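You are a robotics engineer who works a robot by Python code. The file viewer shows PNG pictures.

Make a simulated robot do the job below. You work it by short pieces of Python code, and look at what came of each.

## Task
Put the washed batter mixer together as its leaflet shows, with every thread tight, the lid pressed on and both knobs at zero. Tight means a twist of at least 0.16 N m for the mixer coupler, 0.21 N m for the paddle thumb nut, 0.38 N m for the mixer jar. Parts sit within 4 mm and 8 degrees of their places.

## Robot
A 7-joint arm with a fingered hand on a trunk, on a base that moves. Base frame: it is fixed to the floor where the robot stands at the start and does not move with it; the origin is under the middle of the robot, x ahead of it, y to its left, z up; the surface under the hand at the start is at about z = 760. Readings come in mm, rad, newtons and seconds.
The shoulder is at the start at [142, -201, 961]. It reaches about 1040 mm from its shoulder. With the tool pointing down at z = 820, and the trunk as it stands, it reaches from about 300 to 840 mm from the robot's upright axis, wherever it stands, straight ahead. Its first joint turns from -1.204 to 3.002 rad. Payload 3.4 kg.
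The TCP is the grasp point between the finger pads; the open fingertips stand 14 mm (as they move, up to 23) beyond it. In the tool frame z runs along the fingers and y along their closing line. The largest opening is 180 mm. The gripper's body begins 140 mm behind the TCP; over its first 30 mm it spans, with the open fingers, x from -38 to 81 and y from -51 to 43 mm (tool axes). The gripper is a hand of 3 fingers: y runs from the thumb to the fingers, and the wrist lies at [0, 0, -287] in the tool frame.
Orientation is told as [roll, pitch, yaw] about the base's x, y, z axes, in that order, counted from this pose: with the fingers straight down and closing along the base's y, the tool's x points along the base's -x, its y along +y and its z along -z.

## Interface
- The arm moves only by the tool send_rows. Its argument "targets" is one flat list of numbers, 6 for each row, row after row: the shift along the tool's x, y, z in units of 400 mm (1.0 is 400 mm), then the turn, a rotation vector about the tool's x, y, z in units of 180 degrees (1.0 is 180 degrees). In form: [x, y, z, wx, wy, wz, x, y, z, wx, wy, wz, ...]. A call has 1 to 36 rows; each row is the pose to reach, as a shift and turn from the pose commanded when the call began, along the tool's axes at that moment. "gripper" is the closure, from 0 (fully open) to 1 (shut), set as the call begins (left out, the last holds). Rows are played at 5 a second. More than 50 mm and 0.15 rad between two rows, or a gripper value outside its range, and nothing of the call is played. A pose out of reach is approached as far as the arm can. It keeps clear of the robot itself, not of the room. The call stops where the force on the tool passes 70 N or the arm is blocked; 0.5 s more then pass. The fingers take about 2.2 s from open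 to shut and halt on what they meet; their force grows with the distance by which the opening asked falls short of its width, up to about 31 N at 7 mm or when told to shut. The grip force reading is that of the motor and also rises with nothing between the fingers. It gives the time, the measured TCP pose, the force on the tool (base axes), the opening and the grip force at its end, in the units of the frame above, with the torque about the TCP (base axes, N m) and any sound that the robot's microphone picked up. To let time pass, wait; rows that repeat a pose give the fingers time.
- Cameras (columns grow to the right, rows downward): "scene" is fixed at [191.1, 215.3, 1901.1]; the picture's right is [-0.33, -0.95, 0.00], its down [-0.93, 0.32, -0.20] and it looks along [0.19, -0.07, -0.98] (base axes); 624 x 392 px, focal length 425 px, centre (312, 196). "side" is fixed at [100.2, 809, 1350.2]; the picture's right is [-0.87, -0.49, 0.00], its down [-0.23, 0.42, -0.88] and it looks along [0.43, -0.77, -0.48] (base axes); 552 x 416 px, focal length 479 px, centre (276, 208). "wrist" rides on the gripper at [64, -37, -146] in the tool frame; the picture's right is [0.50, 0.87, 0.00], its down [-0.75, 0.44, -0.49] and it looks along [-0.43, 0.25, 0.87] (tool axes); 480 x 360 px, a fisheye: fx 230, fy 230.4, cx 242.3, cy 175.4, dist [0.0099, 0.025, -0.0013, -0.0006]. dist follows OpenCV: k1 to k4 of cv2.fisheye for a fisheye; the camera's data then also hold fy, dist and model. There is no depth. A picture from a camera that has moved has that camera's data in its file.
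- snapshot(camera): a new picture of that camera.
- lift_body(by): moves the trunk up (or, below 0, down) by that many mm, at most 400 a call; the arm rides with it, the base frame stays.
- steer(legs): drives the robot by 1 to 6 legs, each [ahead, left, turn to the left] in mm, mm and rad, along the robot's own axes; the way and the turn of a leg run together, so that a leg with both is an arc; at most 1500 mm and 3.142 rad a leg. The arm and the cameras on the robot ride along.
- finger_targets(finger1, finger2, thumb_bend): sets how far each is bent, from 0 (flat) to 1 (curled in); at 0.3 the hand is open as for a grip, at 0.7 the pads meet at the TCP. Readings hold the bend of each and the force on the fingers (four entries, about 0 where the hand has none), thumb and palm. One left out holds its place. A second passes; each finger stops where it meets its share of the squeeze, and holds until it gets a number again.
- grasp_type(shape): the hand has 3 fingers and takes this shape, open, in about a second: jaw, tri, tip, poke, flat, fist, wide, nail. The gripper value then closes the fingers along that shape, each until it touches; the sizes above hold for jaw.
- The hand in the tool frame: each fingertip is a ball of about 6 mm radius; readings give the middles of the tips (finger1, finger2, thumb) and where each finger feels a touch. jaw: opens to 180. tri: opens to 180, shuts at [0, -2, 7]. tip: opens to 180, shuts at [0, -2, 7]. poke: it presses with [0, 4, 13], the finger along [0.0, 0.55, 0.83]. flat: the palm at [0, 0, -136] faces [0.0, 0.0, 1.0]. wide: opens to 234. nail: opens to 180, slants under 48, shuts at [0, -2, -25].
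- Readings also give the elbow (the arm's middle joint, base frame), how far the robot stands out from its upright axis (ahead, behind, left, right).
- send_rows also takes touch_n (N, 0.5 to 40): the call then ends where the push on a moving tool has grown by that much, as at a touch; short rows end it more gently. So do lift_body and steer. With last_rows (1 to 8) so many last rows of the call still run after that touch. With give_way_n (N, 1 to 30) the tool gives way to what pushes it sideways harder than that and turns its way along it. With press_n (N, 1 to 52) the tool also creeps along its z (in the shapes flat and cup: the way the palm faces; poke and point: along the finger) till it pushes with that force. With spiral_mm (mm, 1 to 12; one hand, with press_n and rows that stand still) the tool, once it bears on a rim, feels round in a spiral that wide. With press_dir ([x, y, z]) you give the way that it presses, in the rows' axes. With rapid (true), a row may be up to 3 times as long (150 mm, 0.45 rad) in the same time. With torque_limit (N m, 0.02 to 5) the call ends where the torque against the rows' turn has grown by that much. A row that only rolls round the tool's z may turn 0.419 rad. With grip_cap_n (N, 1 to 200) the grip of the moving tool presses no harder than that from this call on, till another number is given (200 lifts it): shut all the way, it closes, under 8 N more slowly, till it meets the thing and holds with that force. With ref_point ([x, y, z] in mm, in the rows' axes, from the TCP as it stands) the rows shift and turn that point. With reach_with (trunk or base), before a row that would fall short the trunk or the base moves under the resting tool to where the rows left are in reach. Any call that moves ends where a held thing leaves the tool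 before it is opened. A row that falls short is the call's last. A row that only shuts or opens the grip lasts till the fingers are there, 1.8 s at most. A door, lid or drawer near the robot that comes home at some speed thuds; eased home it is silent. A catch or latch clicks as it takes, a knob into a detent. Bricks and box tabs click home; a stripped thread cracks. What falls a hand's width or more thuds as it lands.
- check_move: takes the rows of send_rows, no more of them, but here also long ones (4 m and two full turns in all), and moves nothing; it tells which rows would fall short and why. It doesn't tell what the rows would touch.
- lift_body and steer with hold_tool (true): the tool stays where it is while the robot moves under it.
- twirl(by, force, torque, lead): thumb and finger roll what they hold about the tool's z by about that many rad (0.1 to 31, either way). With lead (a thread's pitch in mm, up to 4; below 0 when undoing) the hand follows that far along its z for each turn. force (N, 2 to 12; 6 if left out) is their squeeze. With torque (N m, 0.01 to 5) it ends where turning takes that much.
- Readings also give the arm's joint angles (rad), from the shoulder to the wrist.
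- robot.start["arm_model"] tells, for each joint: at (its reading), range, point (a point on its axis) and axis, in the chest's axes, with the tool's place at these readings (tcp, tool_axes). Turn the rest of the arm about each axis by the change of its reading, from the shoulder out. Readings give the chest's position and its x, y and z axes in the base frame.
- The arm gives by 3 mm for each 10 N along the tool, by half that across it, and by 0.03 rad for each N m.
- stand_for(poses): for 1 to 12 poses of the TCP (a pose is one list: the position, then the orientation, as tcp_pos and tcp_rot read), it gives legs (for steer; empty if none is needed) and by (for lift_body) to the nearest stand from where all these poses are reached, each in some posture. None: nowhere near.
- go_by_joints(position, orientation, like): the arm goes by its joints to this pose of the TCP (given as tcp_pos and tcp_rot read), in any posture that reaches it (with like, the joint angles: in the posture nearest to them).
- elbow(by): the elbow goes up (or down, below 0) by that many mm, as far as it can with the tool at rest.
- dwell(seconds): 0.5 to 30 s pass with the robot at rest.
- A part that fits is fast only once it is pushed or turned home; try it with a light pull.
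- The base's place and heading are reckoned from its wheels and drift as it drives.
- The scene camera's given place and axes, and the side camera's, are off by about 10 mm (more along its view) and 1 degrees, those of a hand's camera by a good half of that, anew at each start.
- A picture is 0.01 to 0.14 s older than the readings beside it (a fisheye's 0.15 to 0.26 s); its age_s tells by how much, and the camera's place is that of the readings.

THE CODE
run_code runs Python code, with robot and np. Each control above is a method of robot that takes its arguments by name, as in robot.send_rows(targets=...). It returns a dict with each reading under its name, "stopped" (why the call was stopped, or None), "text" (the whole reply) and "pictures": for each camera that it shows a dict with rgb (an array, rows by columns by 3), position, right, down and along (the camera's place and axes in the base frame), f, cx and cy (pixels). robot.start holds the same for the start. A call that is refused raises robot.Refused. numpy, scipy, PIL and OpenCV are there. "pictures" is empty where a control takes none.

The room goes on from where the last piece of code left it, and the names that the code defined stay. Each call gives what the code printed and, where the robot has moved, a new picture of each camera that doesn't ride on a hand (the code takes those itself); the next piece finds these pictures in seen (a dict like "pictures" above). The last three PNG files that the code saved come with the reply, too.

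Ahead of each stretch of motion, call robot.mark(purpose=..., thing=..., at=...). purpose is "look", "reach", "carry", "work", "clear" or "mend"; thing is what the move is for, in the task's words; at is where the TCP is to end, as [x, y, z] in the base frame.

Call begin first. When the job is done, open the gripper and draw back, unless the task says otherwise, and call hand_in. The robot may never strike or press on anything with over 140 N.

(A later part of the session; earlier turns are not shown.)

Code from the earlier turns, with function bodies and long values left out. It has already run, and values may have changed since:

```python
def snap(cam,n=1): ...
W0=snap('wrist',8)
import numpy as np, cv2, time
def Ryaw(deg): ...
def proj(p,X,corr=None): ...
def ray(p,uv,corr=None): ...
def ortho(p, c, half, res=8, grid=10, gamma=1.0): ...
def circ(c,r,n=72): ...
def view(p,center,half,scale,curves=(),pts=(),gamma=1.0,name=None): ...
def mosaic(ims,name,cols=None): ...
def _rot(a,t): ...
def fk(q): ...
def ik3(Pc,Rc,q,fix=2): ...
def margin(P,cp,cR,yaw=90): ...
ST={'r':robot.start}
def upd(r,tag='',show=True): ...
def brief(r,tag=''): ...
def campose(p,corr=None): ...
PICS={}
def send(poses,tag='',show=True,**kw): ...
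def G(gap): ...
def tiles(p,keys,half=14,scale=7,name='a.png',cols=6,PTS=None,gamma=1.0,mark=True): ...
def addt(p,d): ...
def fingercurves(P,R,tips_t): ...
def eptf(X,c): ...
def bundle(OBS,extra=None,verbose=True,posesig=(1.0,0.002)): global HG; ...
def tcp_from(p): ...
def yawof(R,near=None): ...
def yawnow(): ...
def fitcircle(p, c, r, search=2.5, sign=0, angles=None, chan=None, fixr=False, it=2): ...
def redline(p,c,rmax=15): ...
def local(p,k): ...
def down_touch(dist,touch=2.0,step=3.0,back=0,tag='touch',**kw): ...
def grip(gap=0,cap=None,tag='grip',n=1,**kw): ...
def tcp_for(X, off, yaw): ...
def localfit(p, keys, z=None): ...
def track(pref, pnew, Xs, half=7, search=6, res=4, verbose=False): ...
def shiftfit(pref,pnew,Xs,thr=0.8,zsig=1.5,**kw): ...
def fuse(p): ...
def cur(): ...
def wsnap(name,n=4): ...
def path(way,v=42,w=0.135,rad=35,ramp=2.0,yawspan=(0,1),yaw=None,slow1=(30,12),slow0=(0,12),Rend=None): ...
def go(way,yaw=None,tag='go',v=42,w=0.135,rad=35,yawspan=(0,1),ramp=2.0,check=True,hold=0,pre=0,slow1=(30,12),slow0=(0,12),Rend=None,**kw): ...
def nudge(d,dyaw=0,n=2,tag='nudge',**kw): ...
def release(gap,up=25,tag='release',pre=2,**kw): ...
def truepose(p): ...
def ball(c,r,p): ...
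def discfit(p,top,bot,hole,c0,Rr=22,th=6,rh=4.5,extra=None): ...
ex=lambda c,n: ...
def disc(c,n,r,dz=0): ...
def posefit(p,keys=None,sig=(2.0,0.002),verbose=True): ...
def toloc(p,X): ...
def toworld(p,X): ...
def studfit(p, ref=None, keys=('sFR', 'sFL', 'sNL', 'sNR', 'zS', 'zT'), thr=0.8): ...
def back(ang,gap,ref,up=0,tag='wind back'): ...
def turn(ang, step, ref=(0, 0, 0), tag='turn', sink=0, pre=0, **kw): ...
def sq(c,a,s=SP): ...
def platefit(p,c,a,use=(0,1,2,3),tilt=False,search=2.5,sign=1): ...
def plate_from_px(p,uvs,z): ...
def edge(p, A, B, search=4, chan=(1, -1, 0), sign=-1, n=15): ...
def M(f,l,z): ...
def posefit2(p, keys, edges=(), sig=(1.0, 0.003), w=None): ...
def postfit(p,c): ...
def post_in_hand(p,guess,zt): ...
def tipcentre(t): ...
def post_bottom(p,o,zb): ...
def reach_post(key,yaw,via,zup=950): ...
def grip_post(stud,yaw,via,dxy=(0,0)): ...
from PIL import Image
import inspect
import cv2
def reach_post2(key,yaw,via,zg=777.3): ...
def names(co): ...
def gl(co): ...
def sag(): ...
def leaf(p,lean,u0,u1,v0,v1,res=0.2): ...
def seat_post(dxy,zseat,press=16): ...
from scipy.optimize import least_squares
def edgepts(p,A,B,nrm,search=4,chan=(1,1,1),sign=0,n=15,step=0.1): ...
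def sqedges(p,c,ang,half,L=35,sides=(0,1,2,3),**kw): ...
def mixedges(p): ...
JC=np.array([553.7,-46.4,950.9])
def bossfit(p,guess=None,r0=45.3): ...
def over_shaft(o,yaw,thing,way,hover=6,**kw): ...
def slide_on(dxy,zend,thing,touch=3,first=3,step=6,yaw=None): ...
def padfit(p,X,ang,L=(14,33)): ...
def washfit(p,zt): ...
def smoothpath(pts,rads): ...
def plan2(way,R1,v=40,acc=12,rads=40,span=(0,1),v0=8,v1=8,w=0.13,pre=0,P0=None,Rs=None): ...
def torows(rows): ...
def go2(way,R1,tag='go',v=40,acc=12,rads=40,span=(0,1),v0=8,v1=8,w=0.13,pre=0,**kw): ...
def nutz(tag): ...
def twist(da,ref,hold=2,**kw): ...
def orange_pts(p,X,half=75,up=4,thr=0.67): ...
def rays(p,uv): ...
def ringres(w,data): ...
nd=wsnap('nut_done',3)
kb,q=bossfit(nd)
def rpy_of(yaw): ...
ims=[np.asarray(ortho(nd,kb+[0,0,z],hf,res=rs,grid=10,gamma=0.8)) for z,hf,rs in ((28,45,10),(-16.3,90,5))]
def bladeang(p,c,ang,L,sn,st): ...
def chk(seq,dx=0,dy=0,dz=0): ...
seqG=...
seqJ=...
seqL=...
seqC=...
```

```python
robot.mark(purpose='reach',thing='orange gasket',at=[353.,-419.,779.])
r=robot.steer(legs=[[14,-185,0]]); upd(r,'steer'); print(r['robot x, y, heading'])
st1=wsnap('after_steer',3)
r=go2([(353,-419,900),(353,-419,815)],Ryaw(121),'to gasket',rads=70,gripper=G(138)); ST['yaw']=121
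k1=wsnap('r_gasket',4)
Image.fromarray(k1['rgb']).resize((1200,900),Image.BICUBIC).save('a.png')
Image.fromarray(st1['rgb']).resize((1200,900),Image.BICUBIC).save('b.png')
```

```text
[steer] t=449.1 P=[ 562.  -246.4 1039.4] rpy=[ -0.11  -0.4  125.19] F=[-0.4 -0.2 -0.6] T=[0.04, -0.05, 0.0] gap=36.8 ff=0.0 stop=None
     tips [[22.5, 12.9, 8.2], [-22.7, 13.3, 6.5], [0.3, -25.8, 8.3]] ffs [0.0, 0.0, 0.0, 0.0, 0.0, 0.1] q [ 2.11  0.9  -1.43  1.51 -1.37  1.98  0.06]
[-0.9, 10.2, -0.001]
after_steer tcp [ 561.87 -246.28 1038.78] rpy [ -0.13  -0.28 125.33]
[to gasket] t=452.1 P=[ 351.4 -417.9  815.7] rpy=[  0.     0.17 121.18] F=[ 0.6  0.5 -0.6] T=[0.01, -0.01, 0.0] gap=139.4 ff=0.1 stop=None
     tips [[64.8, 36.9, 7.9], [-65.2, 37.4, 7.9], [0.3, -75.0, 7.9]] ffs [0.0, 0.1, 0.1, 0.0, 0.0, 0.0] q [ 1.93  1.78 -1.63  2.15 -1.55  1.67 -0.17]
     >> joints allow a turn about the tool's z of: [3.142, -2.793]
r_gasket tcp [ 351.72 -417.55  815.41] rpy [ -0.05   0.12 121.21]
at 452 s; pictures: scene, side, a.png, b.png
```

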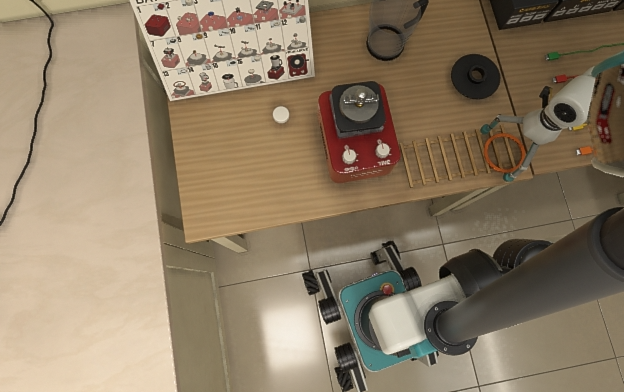

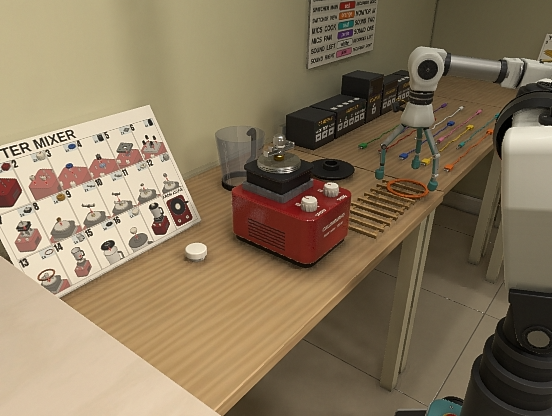

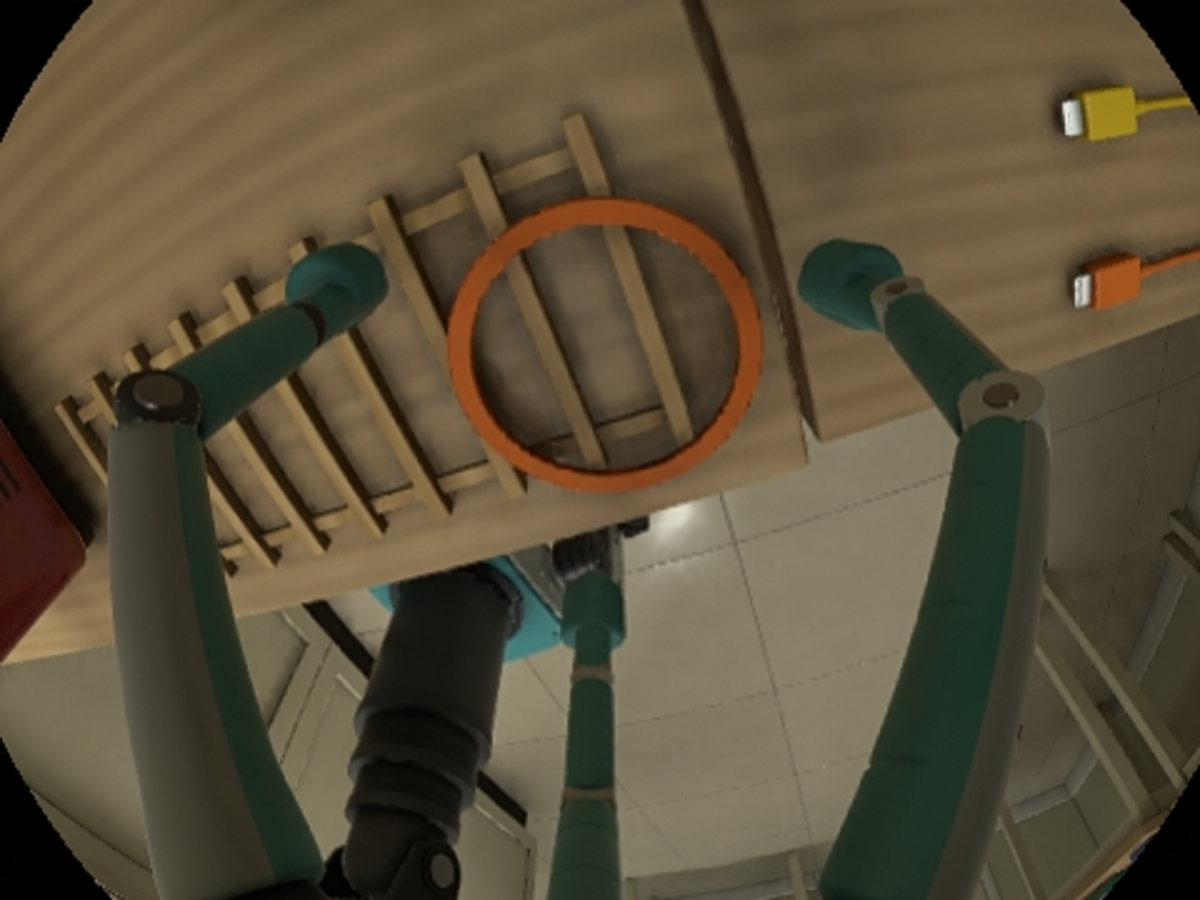

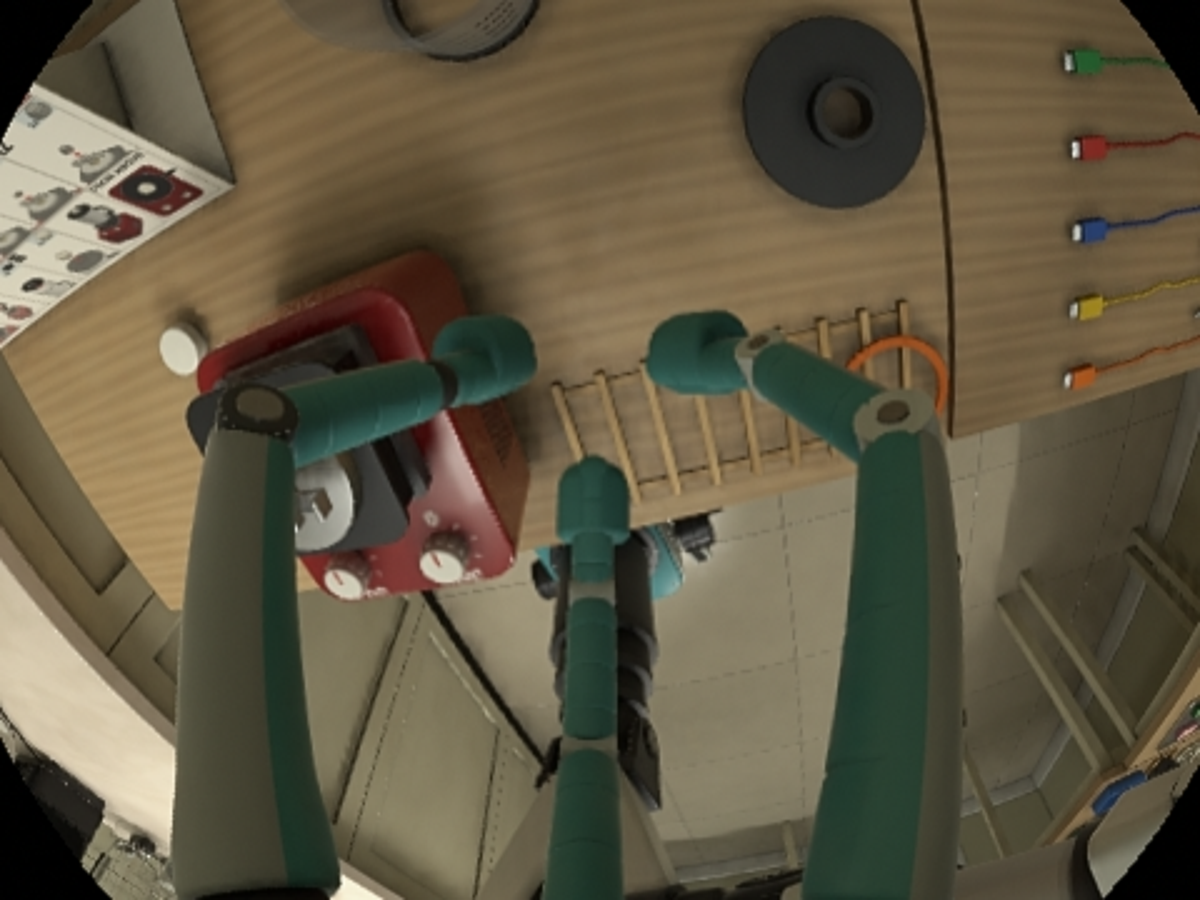

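```python
uv,m=orange_pts(k1,np.array([352,-420,773.]),thr=0.62)
dat=[(np.array(k1['position'],float),rays(k1,uv),1)]
f=least_squares(lambda w:ringres(np.r_[w[0],w[1],775.8,w[2],w[3],w[4],w[5],w[6]],dat),[352,-420,0,0,55,46,5],loss='cauchy',f_scale=0.3)
print(f.x,np.degrees(f.x[2:4]),np.median(np.abs(f.fun)))
gc=np.array([f.x[0],f.x[1],775.8]); GRo,GRi=f.x[4:6]
im=np.asarray(ortho(k1,gc-[0,0,5],95,res=5,grid=10,gamma=0.8)).copy()
for Rr_ in (GRo+6,75):
    for a in (31,151,271):
        x=Rr_*np.cos(np.radians(a)); y=Rr_*np.sin(np.radians(a)); cv2.circle(im,(int(475-5*y),int(475-5*x)),33,(0,255,255),1)
Image.fromarray(im).save('a.png')
```

```text
[ 353.26 -417.68   -0.     -0.01   55.39   46.52    1.71] [-0.26 -0.29] 0.14626897702754604
at 452 s; pictures: a.png
```

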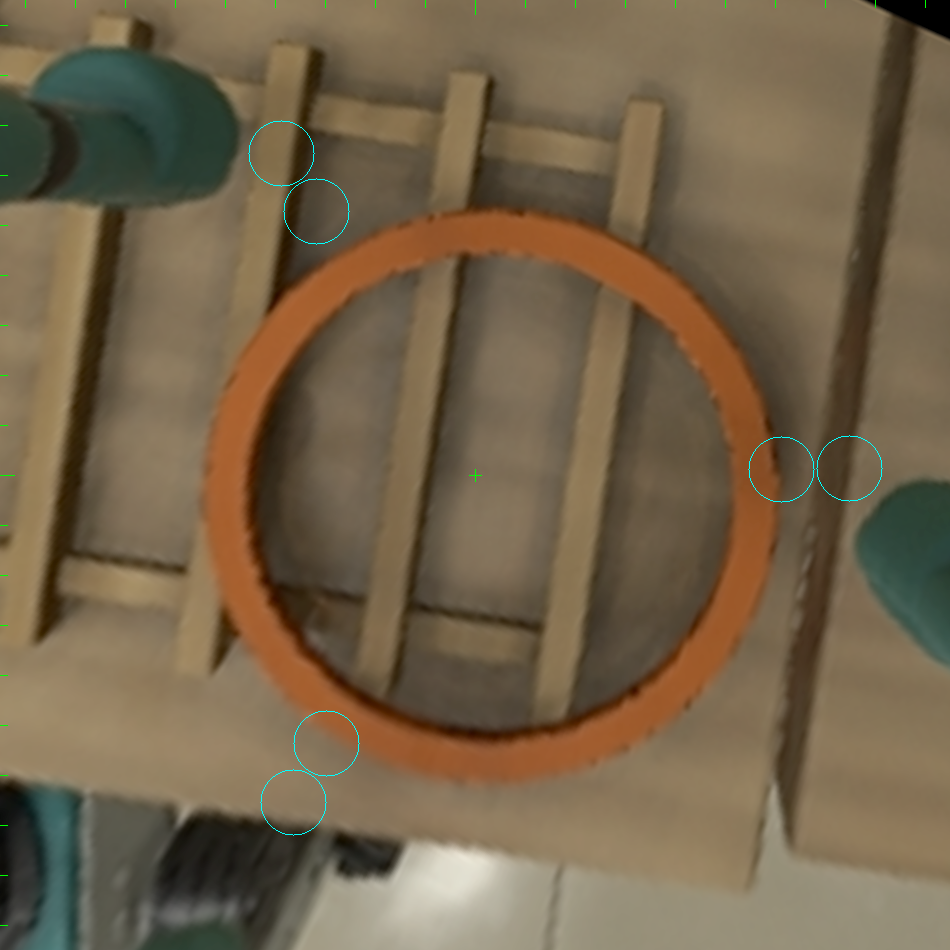

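```python
gc=np.array([352.8,-417.4,774.5]); Rr=Ryaw(111); tg=gc-Rr@np.array([0.3,1.0,0]); ST['yaw']=111
P,R=cur()
rows=[(np.array([tg[0],tg[1],z]),Ryaw(y)) for z,y in ((808,117),(799,113),(791,111),(785,111),(781,111),(779.3,111))]
r=send(rows,'down',gripper=G(126))
k2_=wsnap('r_gasket2',3)
uv,m=orange_pts(k2_,gc,thr=0.62); dat=[(np.array(k2_['position'],float),rays(k2_,uv),1)]
f=least_squares(lambda w:ringres(np.r_[w[0],w[1],w[2],0,0,55.78,w[3],w[4]],dat),[352,-418,774.5,47,2],loss='cauchy',f_scale=0.3)
P,R=cur(); print(f.x,(f.x[:3]-P)@R,np.median(np.abs(f.fun)))
Image.fromarray(k2_['rgb']).resize((1200,900),Image.BICUBIC).save('a.png')
```

```text
[down] t=453.6 P=[ 353.8 -416.3  778.1] rpy=[  0.11  -0.17 110.87] F=[-0.4 -0.8 -0.5] T=[0.04, -0.01, 0.0] gap=127.2 ff=0.1 stop=None
     tips [[60.6, 35.3, 8.7], [-59.5, 34.4, 7.9], [-0.1, -69.0, 7.8]] ffs [0.0, 0.0, 0.0, 0.0, 0.0, 0.0] q [ 1.87  1.78 -1.69  2.15 -1.6   1.56  0.01]
     >> joints allow a turn about the tool's z of: [2.967, -2.967]
r_gasket2 tcp [ 353.91 -416.72  778.42] rpy [  0.14  -0.16 110.74]
[ 353.11 -417.37  772.8    46.95    2.21] [0.35 0.96 5.62] 0.1664862604024755
at 454 s; pictures: scene, side, a.png
```

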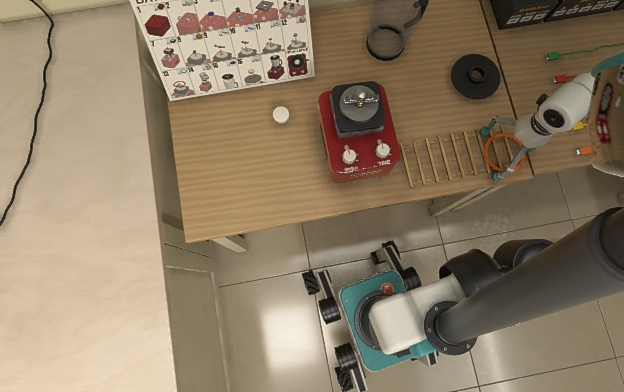

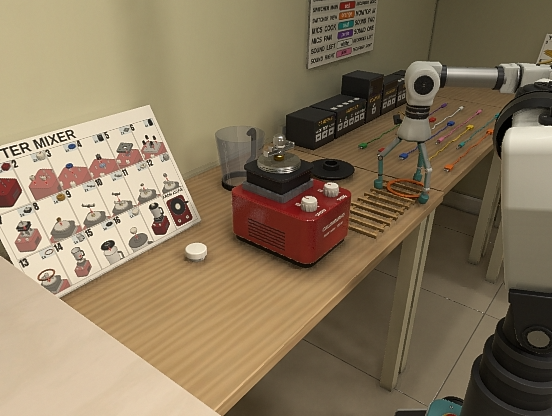

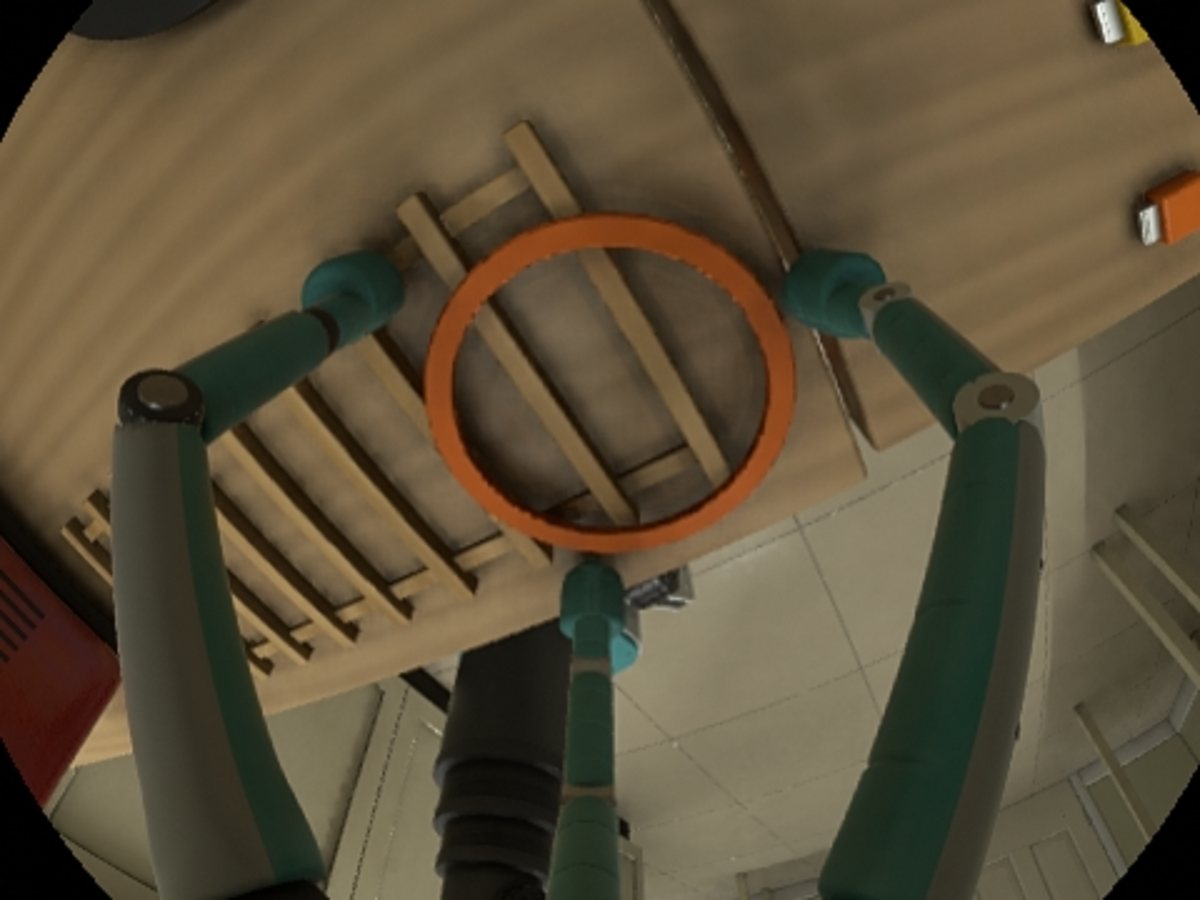

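```python
r=robot.send_rows(targets=[0,0,-1.0/400,0,0,0]*2,gripper=1.0,grip_cap_n=6); upd(r,'grip')
def ringfit(p,guess,tilt=True,Ro=55.78):
    uv,m=orange_pts(p,guess,thr=0.62); dat=[(np.array(p['position'],float),rays(p,uv),1)]
    f=least_squares(lambda w:ringres(np.r_[w[0],w[1],w[2],w[3]*tilt,w[4]*tilt,Ro,46.95,2.2],dat),np.r_[guess,0,0],loss='cauchy',f_scale=0.3)
    P,R=p['tcp'],p['Rt']; print('ring',f.x[:3],'tool',(f.x[:3]-P)@R,'tilt',np.degrees(f.x[3:5]),round(np.median(np.abs(f.fun)),2)); return f.x
k3=wsnap('g_gasket',3); w_=ringfit(k3,np.array([353,-417.4,773.]))
Image.fromarray(k3['rgb']).crop((100,60,380,260)).resize((1120,800),Image.BICUBIC).save('a.png')
```

```text
[grip] t=455.4 P=[ 354.2 -417.9  779.5] rpy=[  0.11  -0.17 110.87] F=[ 0.6 -0.1  0.2] T=[0.0, 0.02, -0.01] gap=104.9 ff=5.8 stop=None
     tips [[55.4, 31.8, 6.8], [-53.3, 30.6, 7.7], [0.0, -55.7, 8.3]] ffs [5.6, 4.8, 0.1, 0.1, 4.8, 0.1] q [ 1.87  1.78 -1.68  2.15 -1.6   1.57  0.01]
     >> touch: [[51.6, 30.2, 6.9], [-50.6, 28.3, 7.3], [1.0, -52.1, 7.4]] | joints allow a turn about the tool's z of: [2.967, -2.967]
g_gasket tcp [ 354.03 -417.57  779.36] rpy [  0.12  -0.13 110.87]
ring [ 353.   -417.27  775.06] tool [-0.64  0.85  4.3 ] tilt [-0.29  0.2 ] 0.18
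at 455 s; pictures: scene, side, a.png
```

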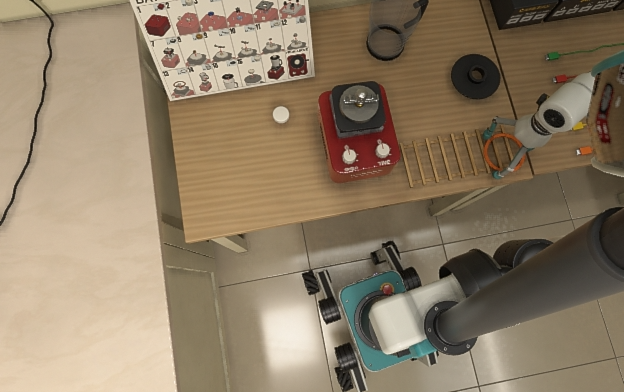

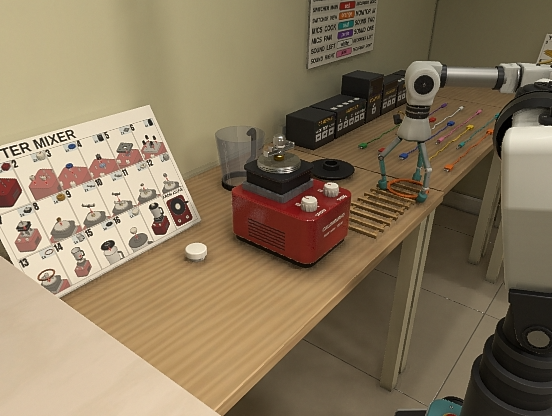

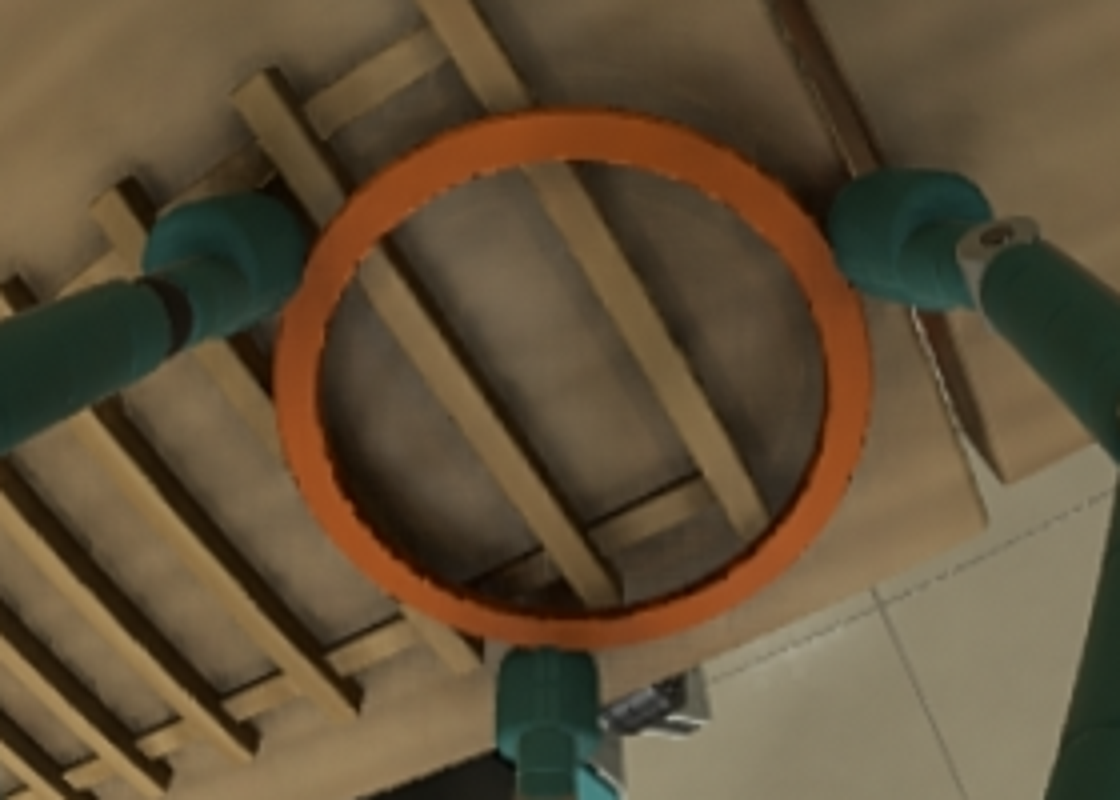

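```python
P,R=cur()
robot.mark(purpose='carry',thing='orange gasket',at=[553.7,-46.4,948.])
r=go2([(P[0],P[1],800),(445,-320,812)],Ryaw(111),'lift',rads=14,v0=5,v=30)
k4=wsnap('l_gasket',3); P,R=cur(); w_=ringfit(k4,P+R@np.array([-0.6,0.85,4.3]))
ims=[view(p,(242,155),85,5,gamma=0.9)[0] for p in (k3,k4)]
mosaic(ims,'a.png',2)
```

```text
[lift] t=458.2 P=[ 445.4 -320.9  812.3] rpy=[  0.11  -0.17 110.87] F=[-0.3  0.2 -0.5] T=[0.04, -0.04, 0.02] gap=104.9 ff=5.7 stop=None
     tips [[56.2, 32.1, 6.5], [-52.7, 32.3, 8.1], [0.0, -55.7, 8.3]] ffs [5.8, 4.4, 0.1, 0.0, 4.2, 0.1] q [ 1.89  1.38 -1.64  2.05 -1.54  1.6   0.3 ]
     >> touch: [[52.8, 30.2, 8.0], [-49.0, 29.6, 7.0], [0.3, -50.7, 6.6]] | joints allow a turn about the tool's z of: [2.618, -3.142]
l_gasket tcp [ 445.   -320.84  812.25] rpy [  0.16  -0.03 110.82]
ring [ 443.54 -321.25  808.29] tool [-0.14  1.5   3.96] tilt [-0.52 -0.1 ] 0.23
at 458 s; pictures: scene, side, a.png
```

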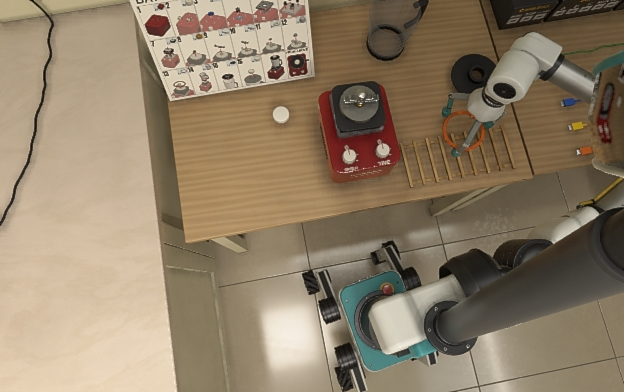

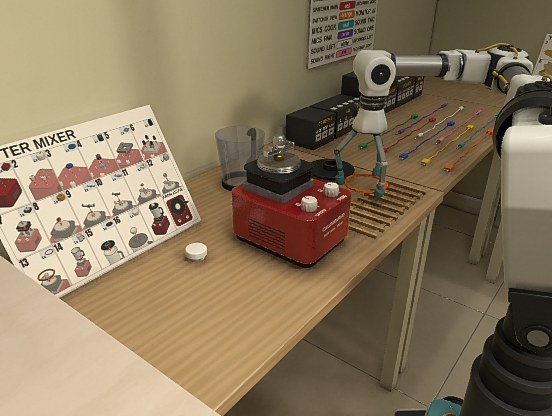

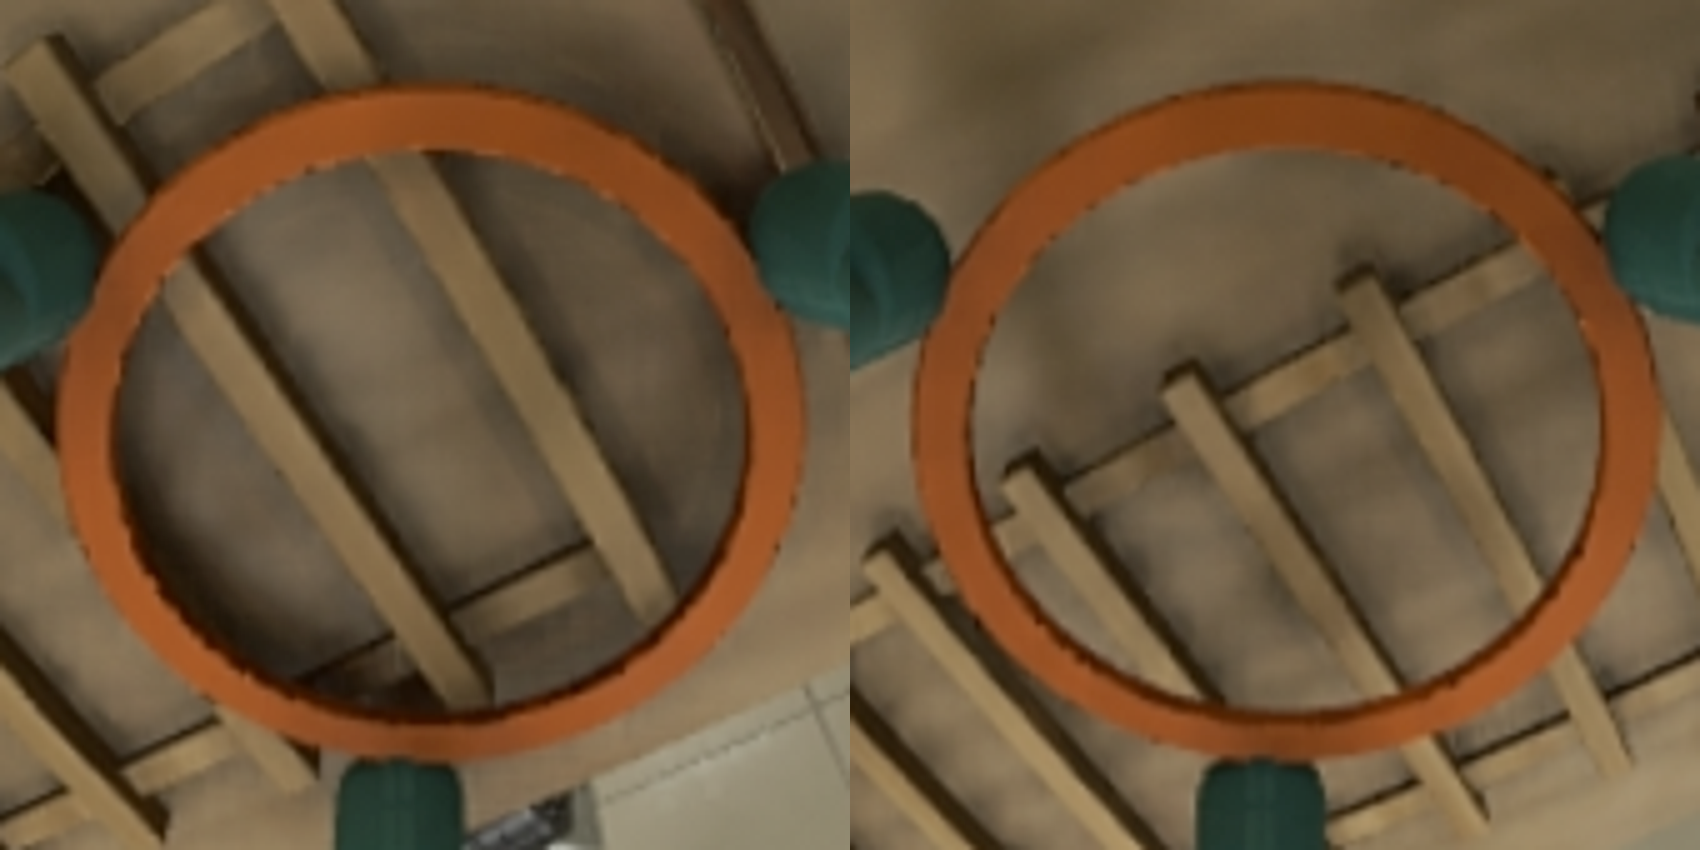

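```python
oG=np.array([-0.2,1.3,7.5]); Tg=np.array([JC[0],JC[1]-1,990.])-Ryaw(111)@oG
r=go2([(470,-270,940),(510,-165,1034),(Tg[0],Tg[1],1034),Tg],Ryaw(111),'over boss',rads=(50,60,22),v=38)
k5=wsnap('h_gasket',3); P,R=cur(); w_=ringfit(k5,P+R@np.array([-0.2,1.3,4.]))
kb,q=bossfit(k5); print(kb,q,'need',kb-w_[:3])
im=view(k5,(242,150),95,5,gamma=0.9,name='a.png',curves=[circ(kb,45.3),circ(w_[:3],46.95)])
```

```text
[over boss] t=461.4 P=[553.2 -45.8 998.6] rpy=[ -0.11   0.   111.21] F=[ 0.3 -0.4 -0.6] T=[0.0, -0.01, -0.02] gap=104.8 ff=5.9 stop=None
     tips [[56.2, 32.1, 6.5], [-52.7, 32.3, 8.1], [0.0, -55.7, 8.3]] ffs [5.9, 4.5, 0.1, 0.1, 4.0, 0.0] q [ 2.09  0.54 -1.5   1.55 -1.3   1.81  0.68]
     >> touch: [[51.7, 29.4, 7.2], [-48.6, 29.7, 7.7], [1.0, -50.7, 7.7]] | joints allow a turn about the tool's z of: [2.443, -3.665]
h_gasket tcp [553.2  -46.17 998.71] rpy [ -0.2    0.   111.11]
ring [552.18 -46.3  993.95] tool [-0.25  1.02  4.76] tilt [-0.09 -0.2 ] 0.76
[553.21 -45.27 947.68] (41, 72, 0.18) need [  1.03   1.03 -46.27]
a.png origin (147, 55) scale 5
at 461 s; pictures: scene, side, a.png
```

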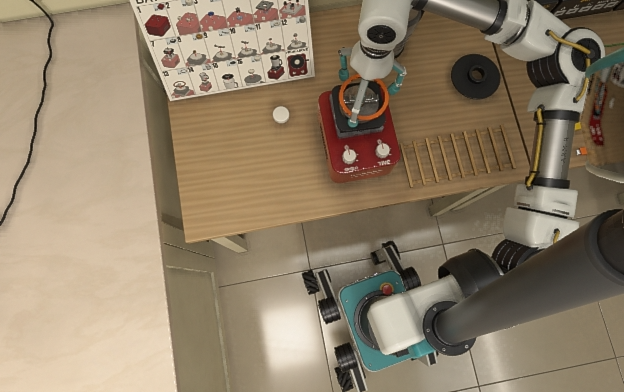

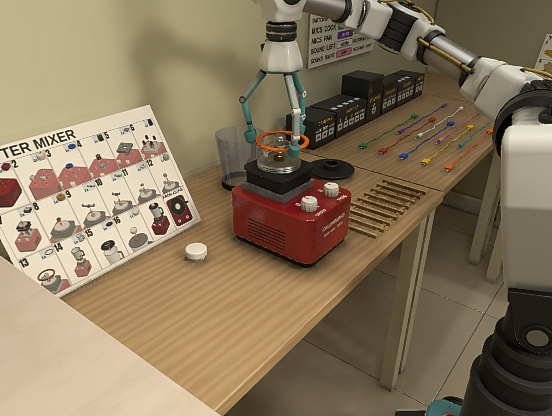

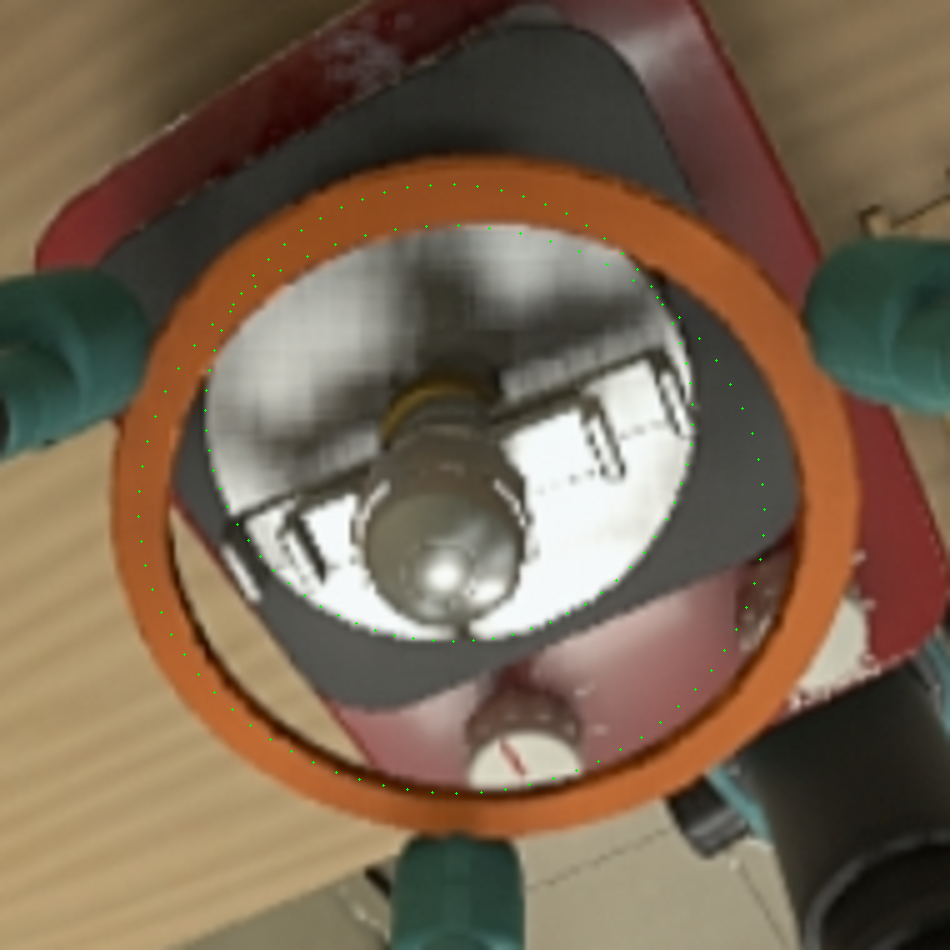

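```python
def camO(p):
    o_=ray(p,(240,180)); return np.ravel(o_[0]) if isinstance(o_,tuple) else np.ravel(campose(p)[0])
print(camO(k5),k5['position'])
P,R=cur()
res=[]
for p in (k4,k5):
    P,R=p['tcp'],p['Rt']
    c=P+R@np.array([2,5,4.5])
    ko,ro,qo=fitcircle(p,c,55.8,search=3,sign=-1,chan=(1,-0.6,-0.6),angles=None,it=3)
    ki,ri,qi=fitcircle(p,c,47,search=3,sign=1,chan=(1,-0.6,-0.6),it=3)
    print((ko-P)@R,ro,qo,(ki-P)@R,ri,qi)
print('need',kb-ko,kb-ki)
im=view(k5,(242,150),95,5,gamma=0.9,name='a.png',curves=[circ(kb,45.3),circ(ki,ri),circ(ko,ro)])
```

```text
[ 608.32  -97.1  1145.98] [ 610.29  -92.73 1144.84]
[2.27 5.85 4.5 ] 56.52487440305465 (63, 72, 0.1) [3.17 5.33 4.5 ] 46.85875160557874 (61, 72, 0.2)
[2.04 5.62 4.5 ] 56.49870534979201 (58, 72, 0.1) [2.3  5.49 4.5 ] 47.28381454615062 (44, 72, 0.21)
need [  4.5    4.83 -46.51] [  4.29   5.02 -46.51]
a.png origin (147, 55) scale 5
at 461 s; pictures: a.png
```

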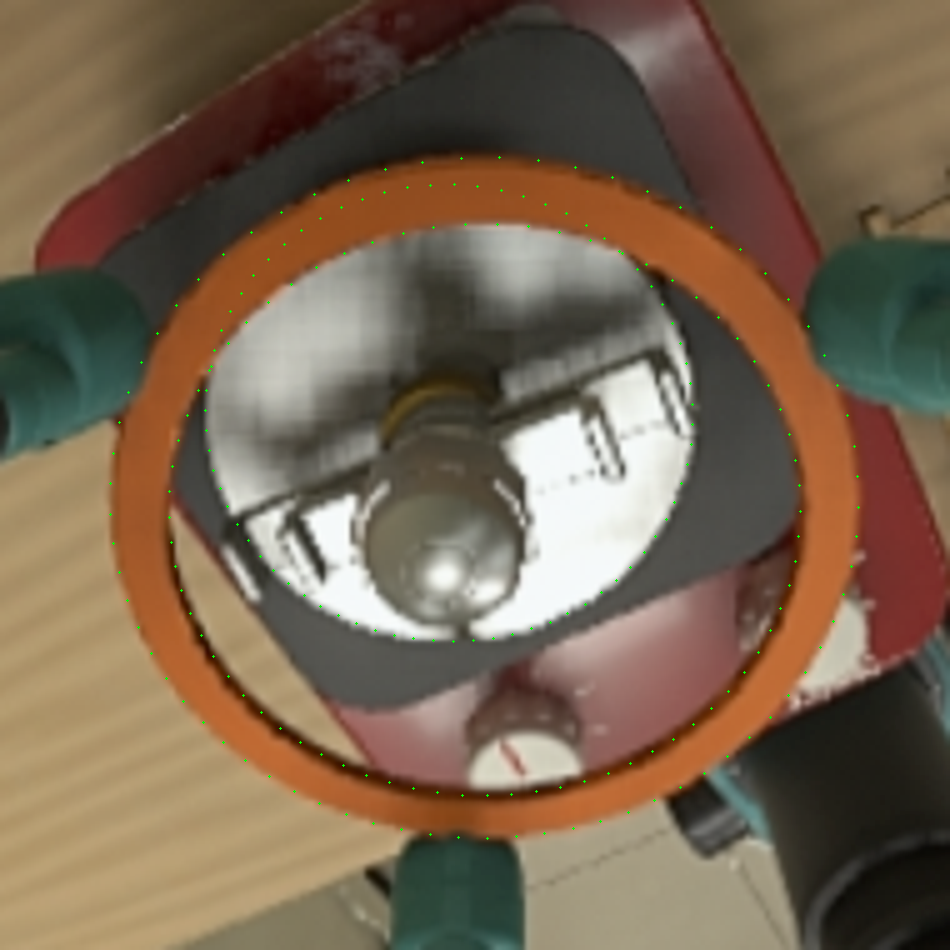

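```python
P,R=cur(); Rr=Ryaw(111); dxy=np.array([4.4,4.6])
robot.mark(purpose='carry',thing='orange gasket',at=[float(P[0]+dxy[0]),float(P[1]+dxy[1]),946.])
rows=[(np.array([P[0]+dxy[0]*a,P[1]+dxy[1]*a,z]),Rr) for a,z in ((0.6,995),(1,989),(1,981),(1,972),(1,964),(1,958),(1,953),(1,948),(1,943),(1,939))]
r=send(rows,'slide on',touch_n=2)
k6=wsnap('s_gasket',3); P,R=cur()
kb,q=bossfit(k6,guess=kb); print(kb,q)
ko,ro,qo=fitcircle(k6,P+R@np.array([2,5.6,4.5]),56.5,search=3,sign=-1,chan=(1,-0.6,-0.6),it=3); print(ko,(ko-P)@R,ro,qo,kb-ko)
im=view(k6,(242,150),95,5,gamma=0.9,name='a.png',curves=[circ(kb,45.3),circ(ko,ro)])
```

```text
[slide on] t=464.3 P=[557.8 -42.7 951. ] rpy=[  0.06   0.06 110.98] F=[ 0.2 -0.3  0.5] T=[0.0, 0.03, -0.05] gap=104.0 ff=5.8 stop=stopped in row 10: the force on the tool changed by as much as was asked; the commanded pose now lies on the row's line, as far along as the tool got
     tips [[56.2, 32.1, 6.5], [-52.7, 32.3, 8.1], [-0.5, -54.4, 7.0]] ffs [5.9, 5.0, 0.0, 0.0, 3.9, 0.0] q [ 2.12  0.55 -1.64  1.58 -1.28  1.68  0.68]
     >> touch: [[52.5, 30.2, 6.1], [-50.6, 29.3, 7.9], [0.8, -51.1, 6.9]] | joints allow a turn about the tool's z of: [2.443, -3.665] | stopped in row 10: the force on the tool changed by as much as was asked; the commanded pose now lies on the row's line, as far along as the tool got
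s_gasket tcp [558.09 -42.65 950.89] rpy [  0.14   0.05 110.97]
[553.35 -46.23 951.6 ] (55, 72, 0.1)
[553.2 -46.6 946.4] [1.93 5.96 4.5 ] 56.79632274407716 (48, 72, 0.2) [0.14 0.37 5.2 ]
a.png origin (147, 55) scale 5
at 464 s; pictures: scene, side, a.png
```

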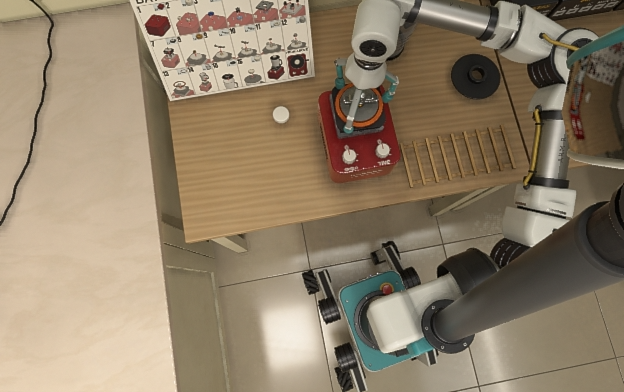

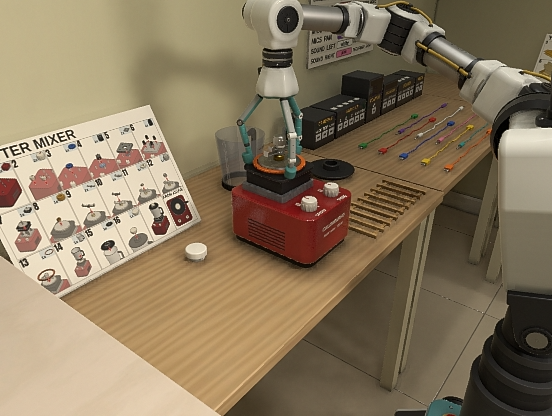

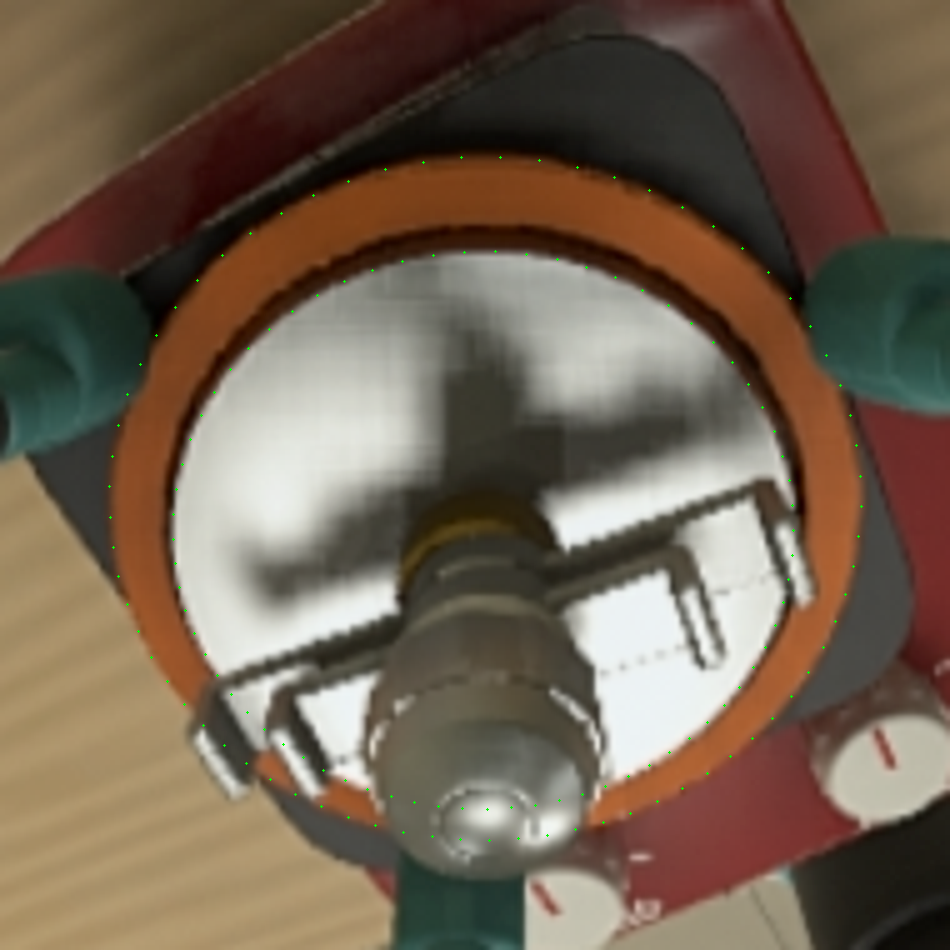

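```python
s_=snap('scene',8); d_=snap('side',8); SJ,DJ=s_,d_
JX=np.array([760,-255,840.])
ims=[]
for p,hf in ((s_,55),(d_,48),(W0,80),(PICS['W6'],80),(PICS['W28'],80),(PICS['W30'],80)):
    c=np.ravel(proj(p,JX)); ims.append(cv2.resize(view(p,c,hf,8,gamma=0.8)[0],(660,660),interpolation=cv2.INTER_CUBIC)); print(c,hf)
mosaic(ims,'a.png',3)
```

```text
[397.78  31.79] 55
[248.87 156.73] 48
[117.71 192.48] 80
[ 66.27 222.96] 80
[233.44 286.89] 80
[100.61 246.59] 80
at 464 s; pictures: a.png
```

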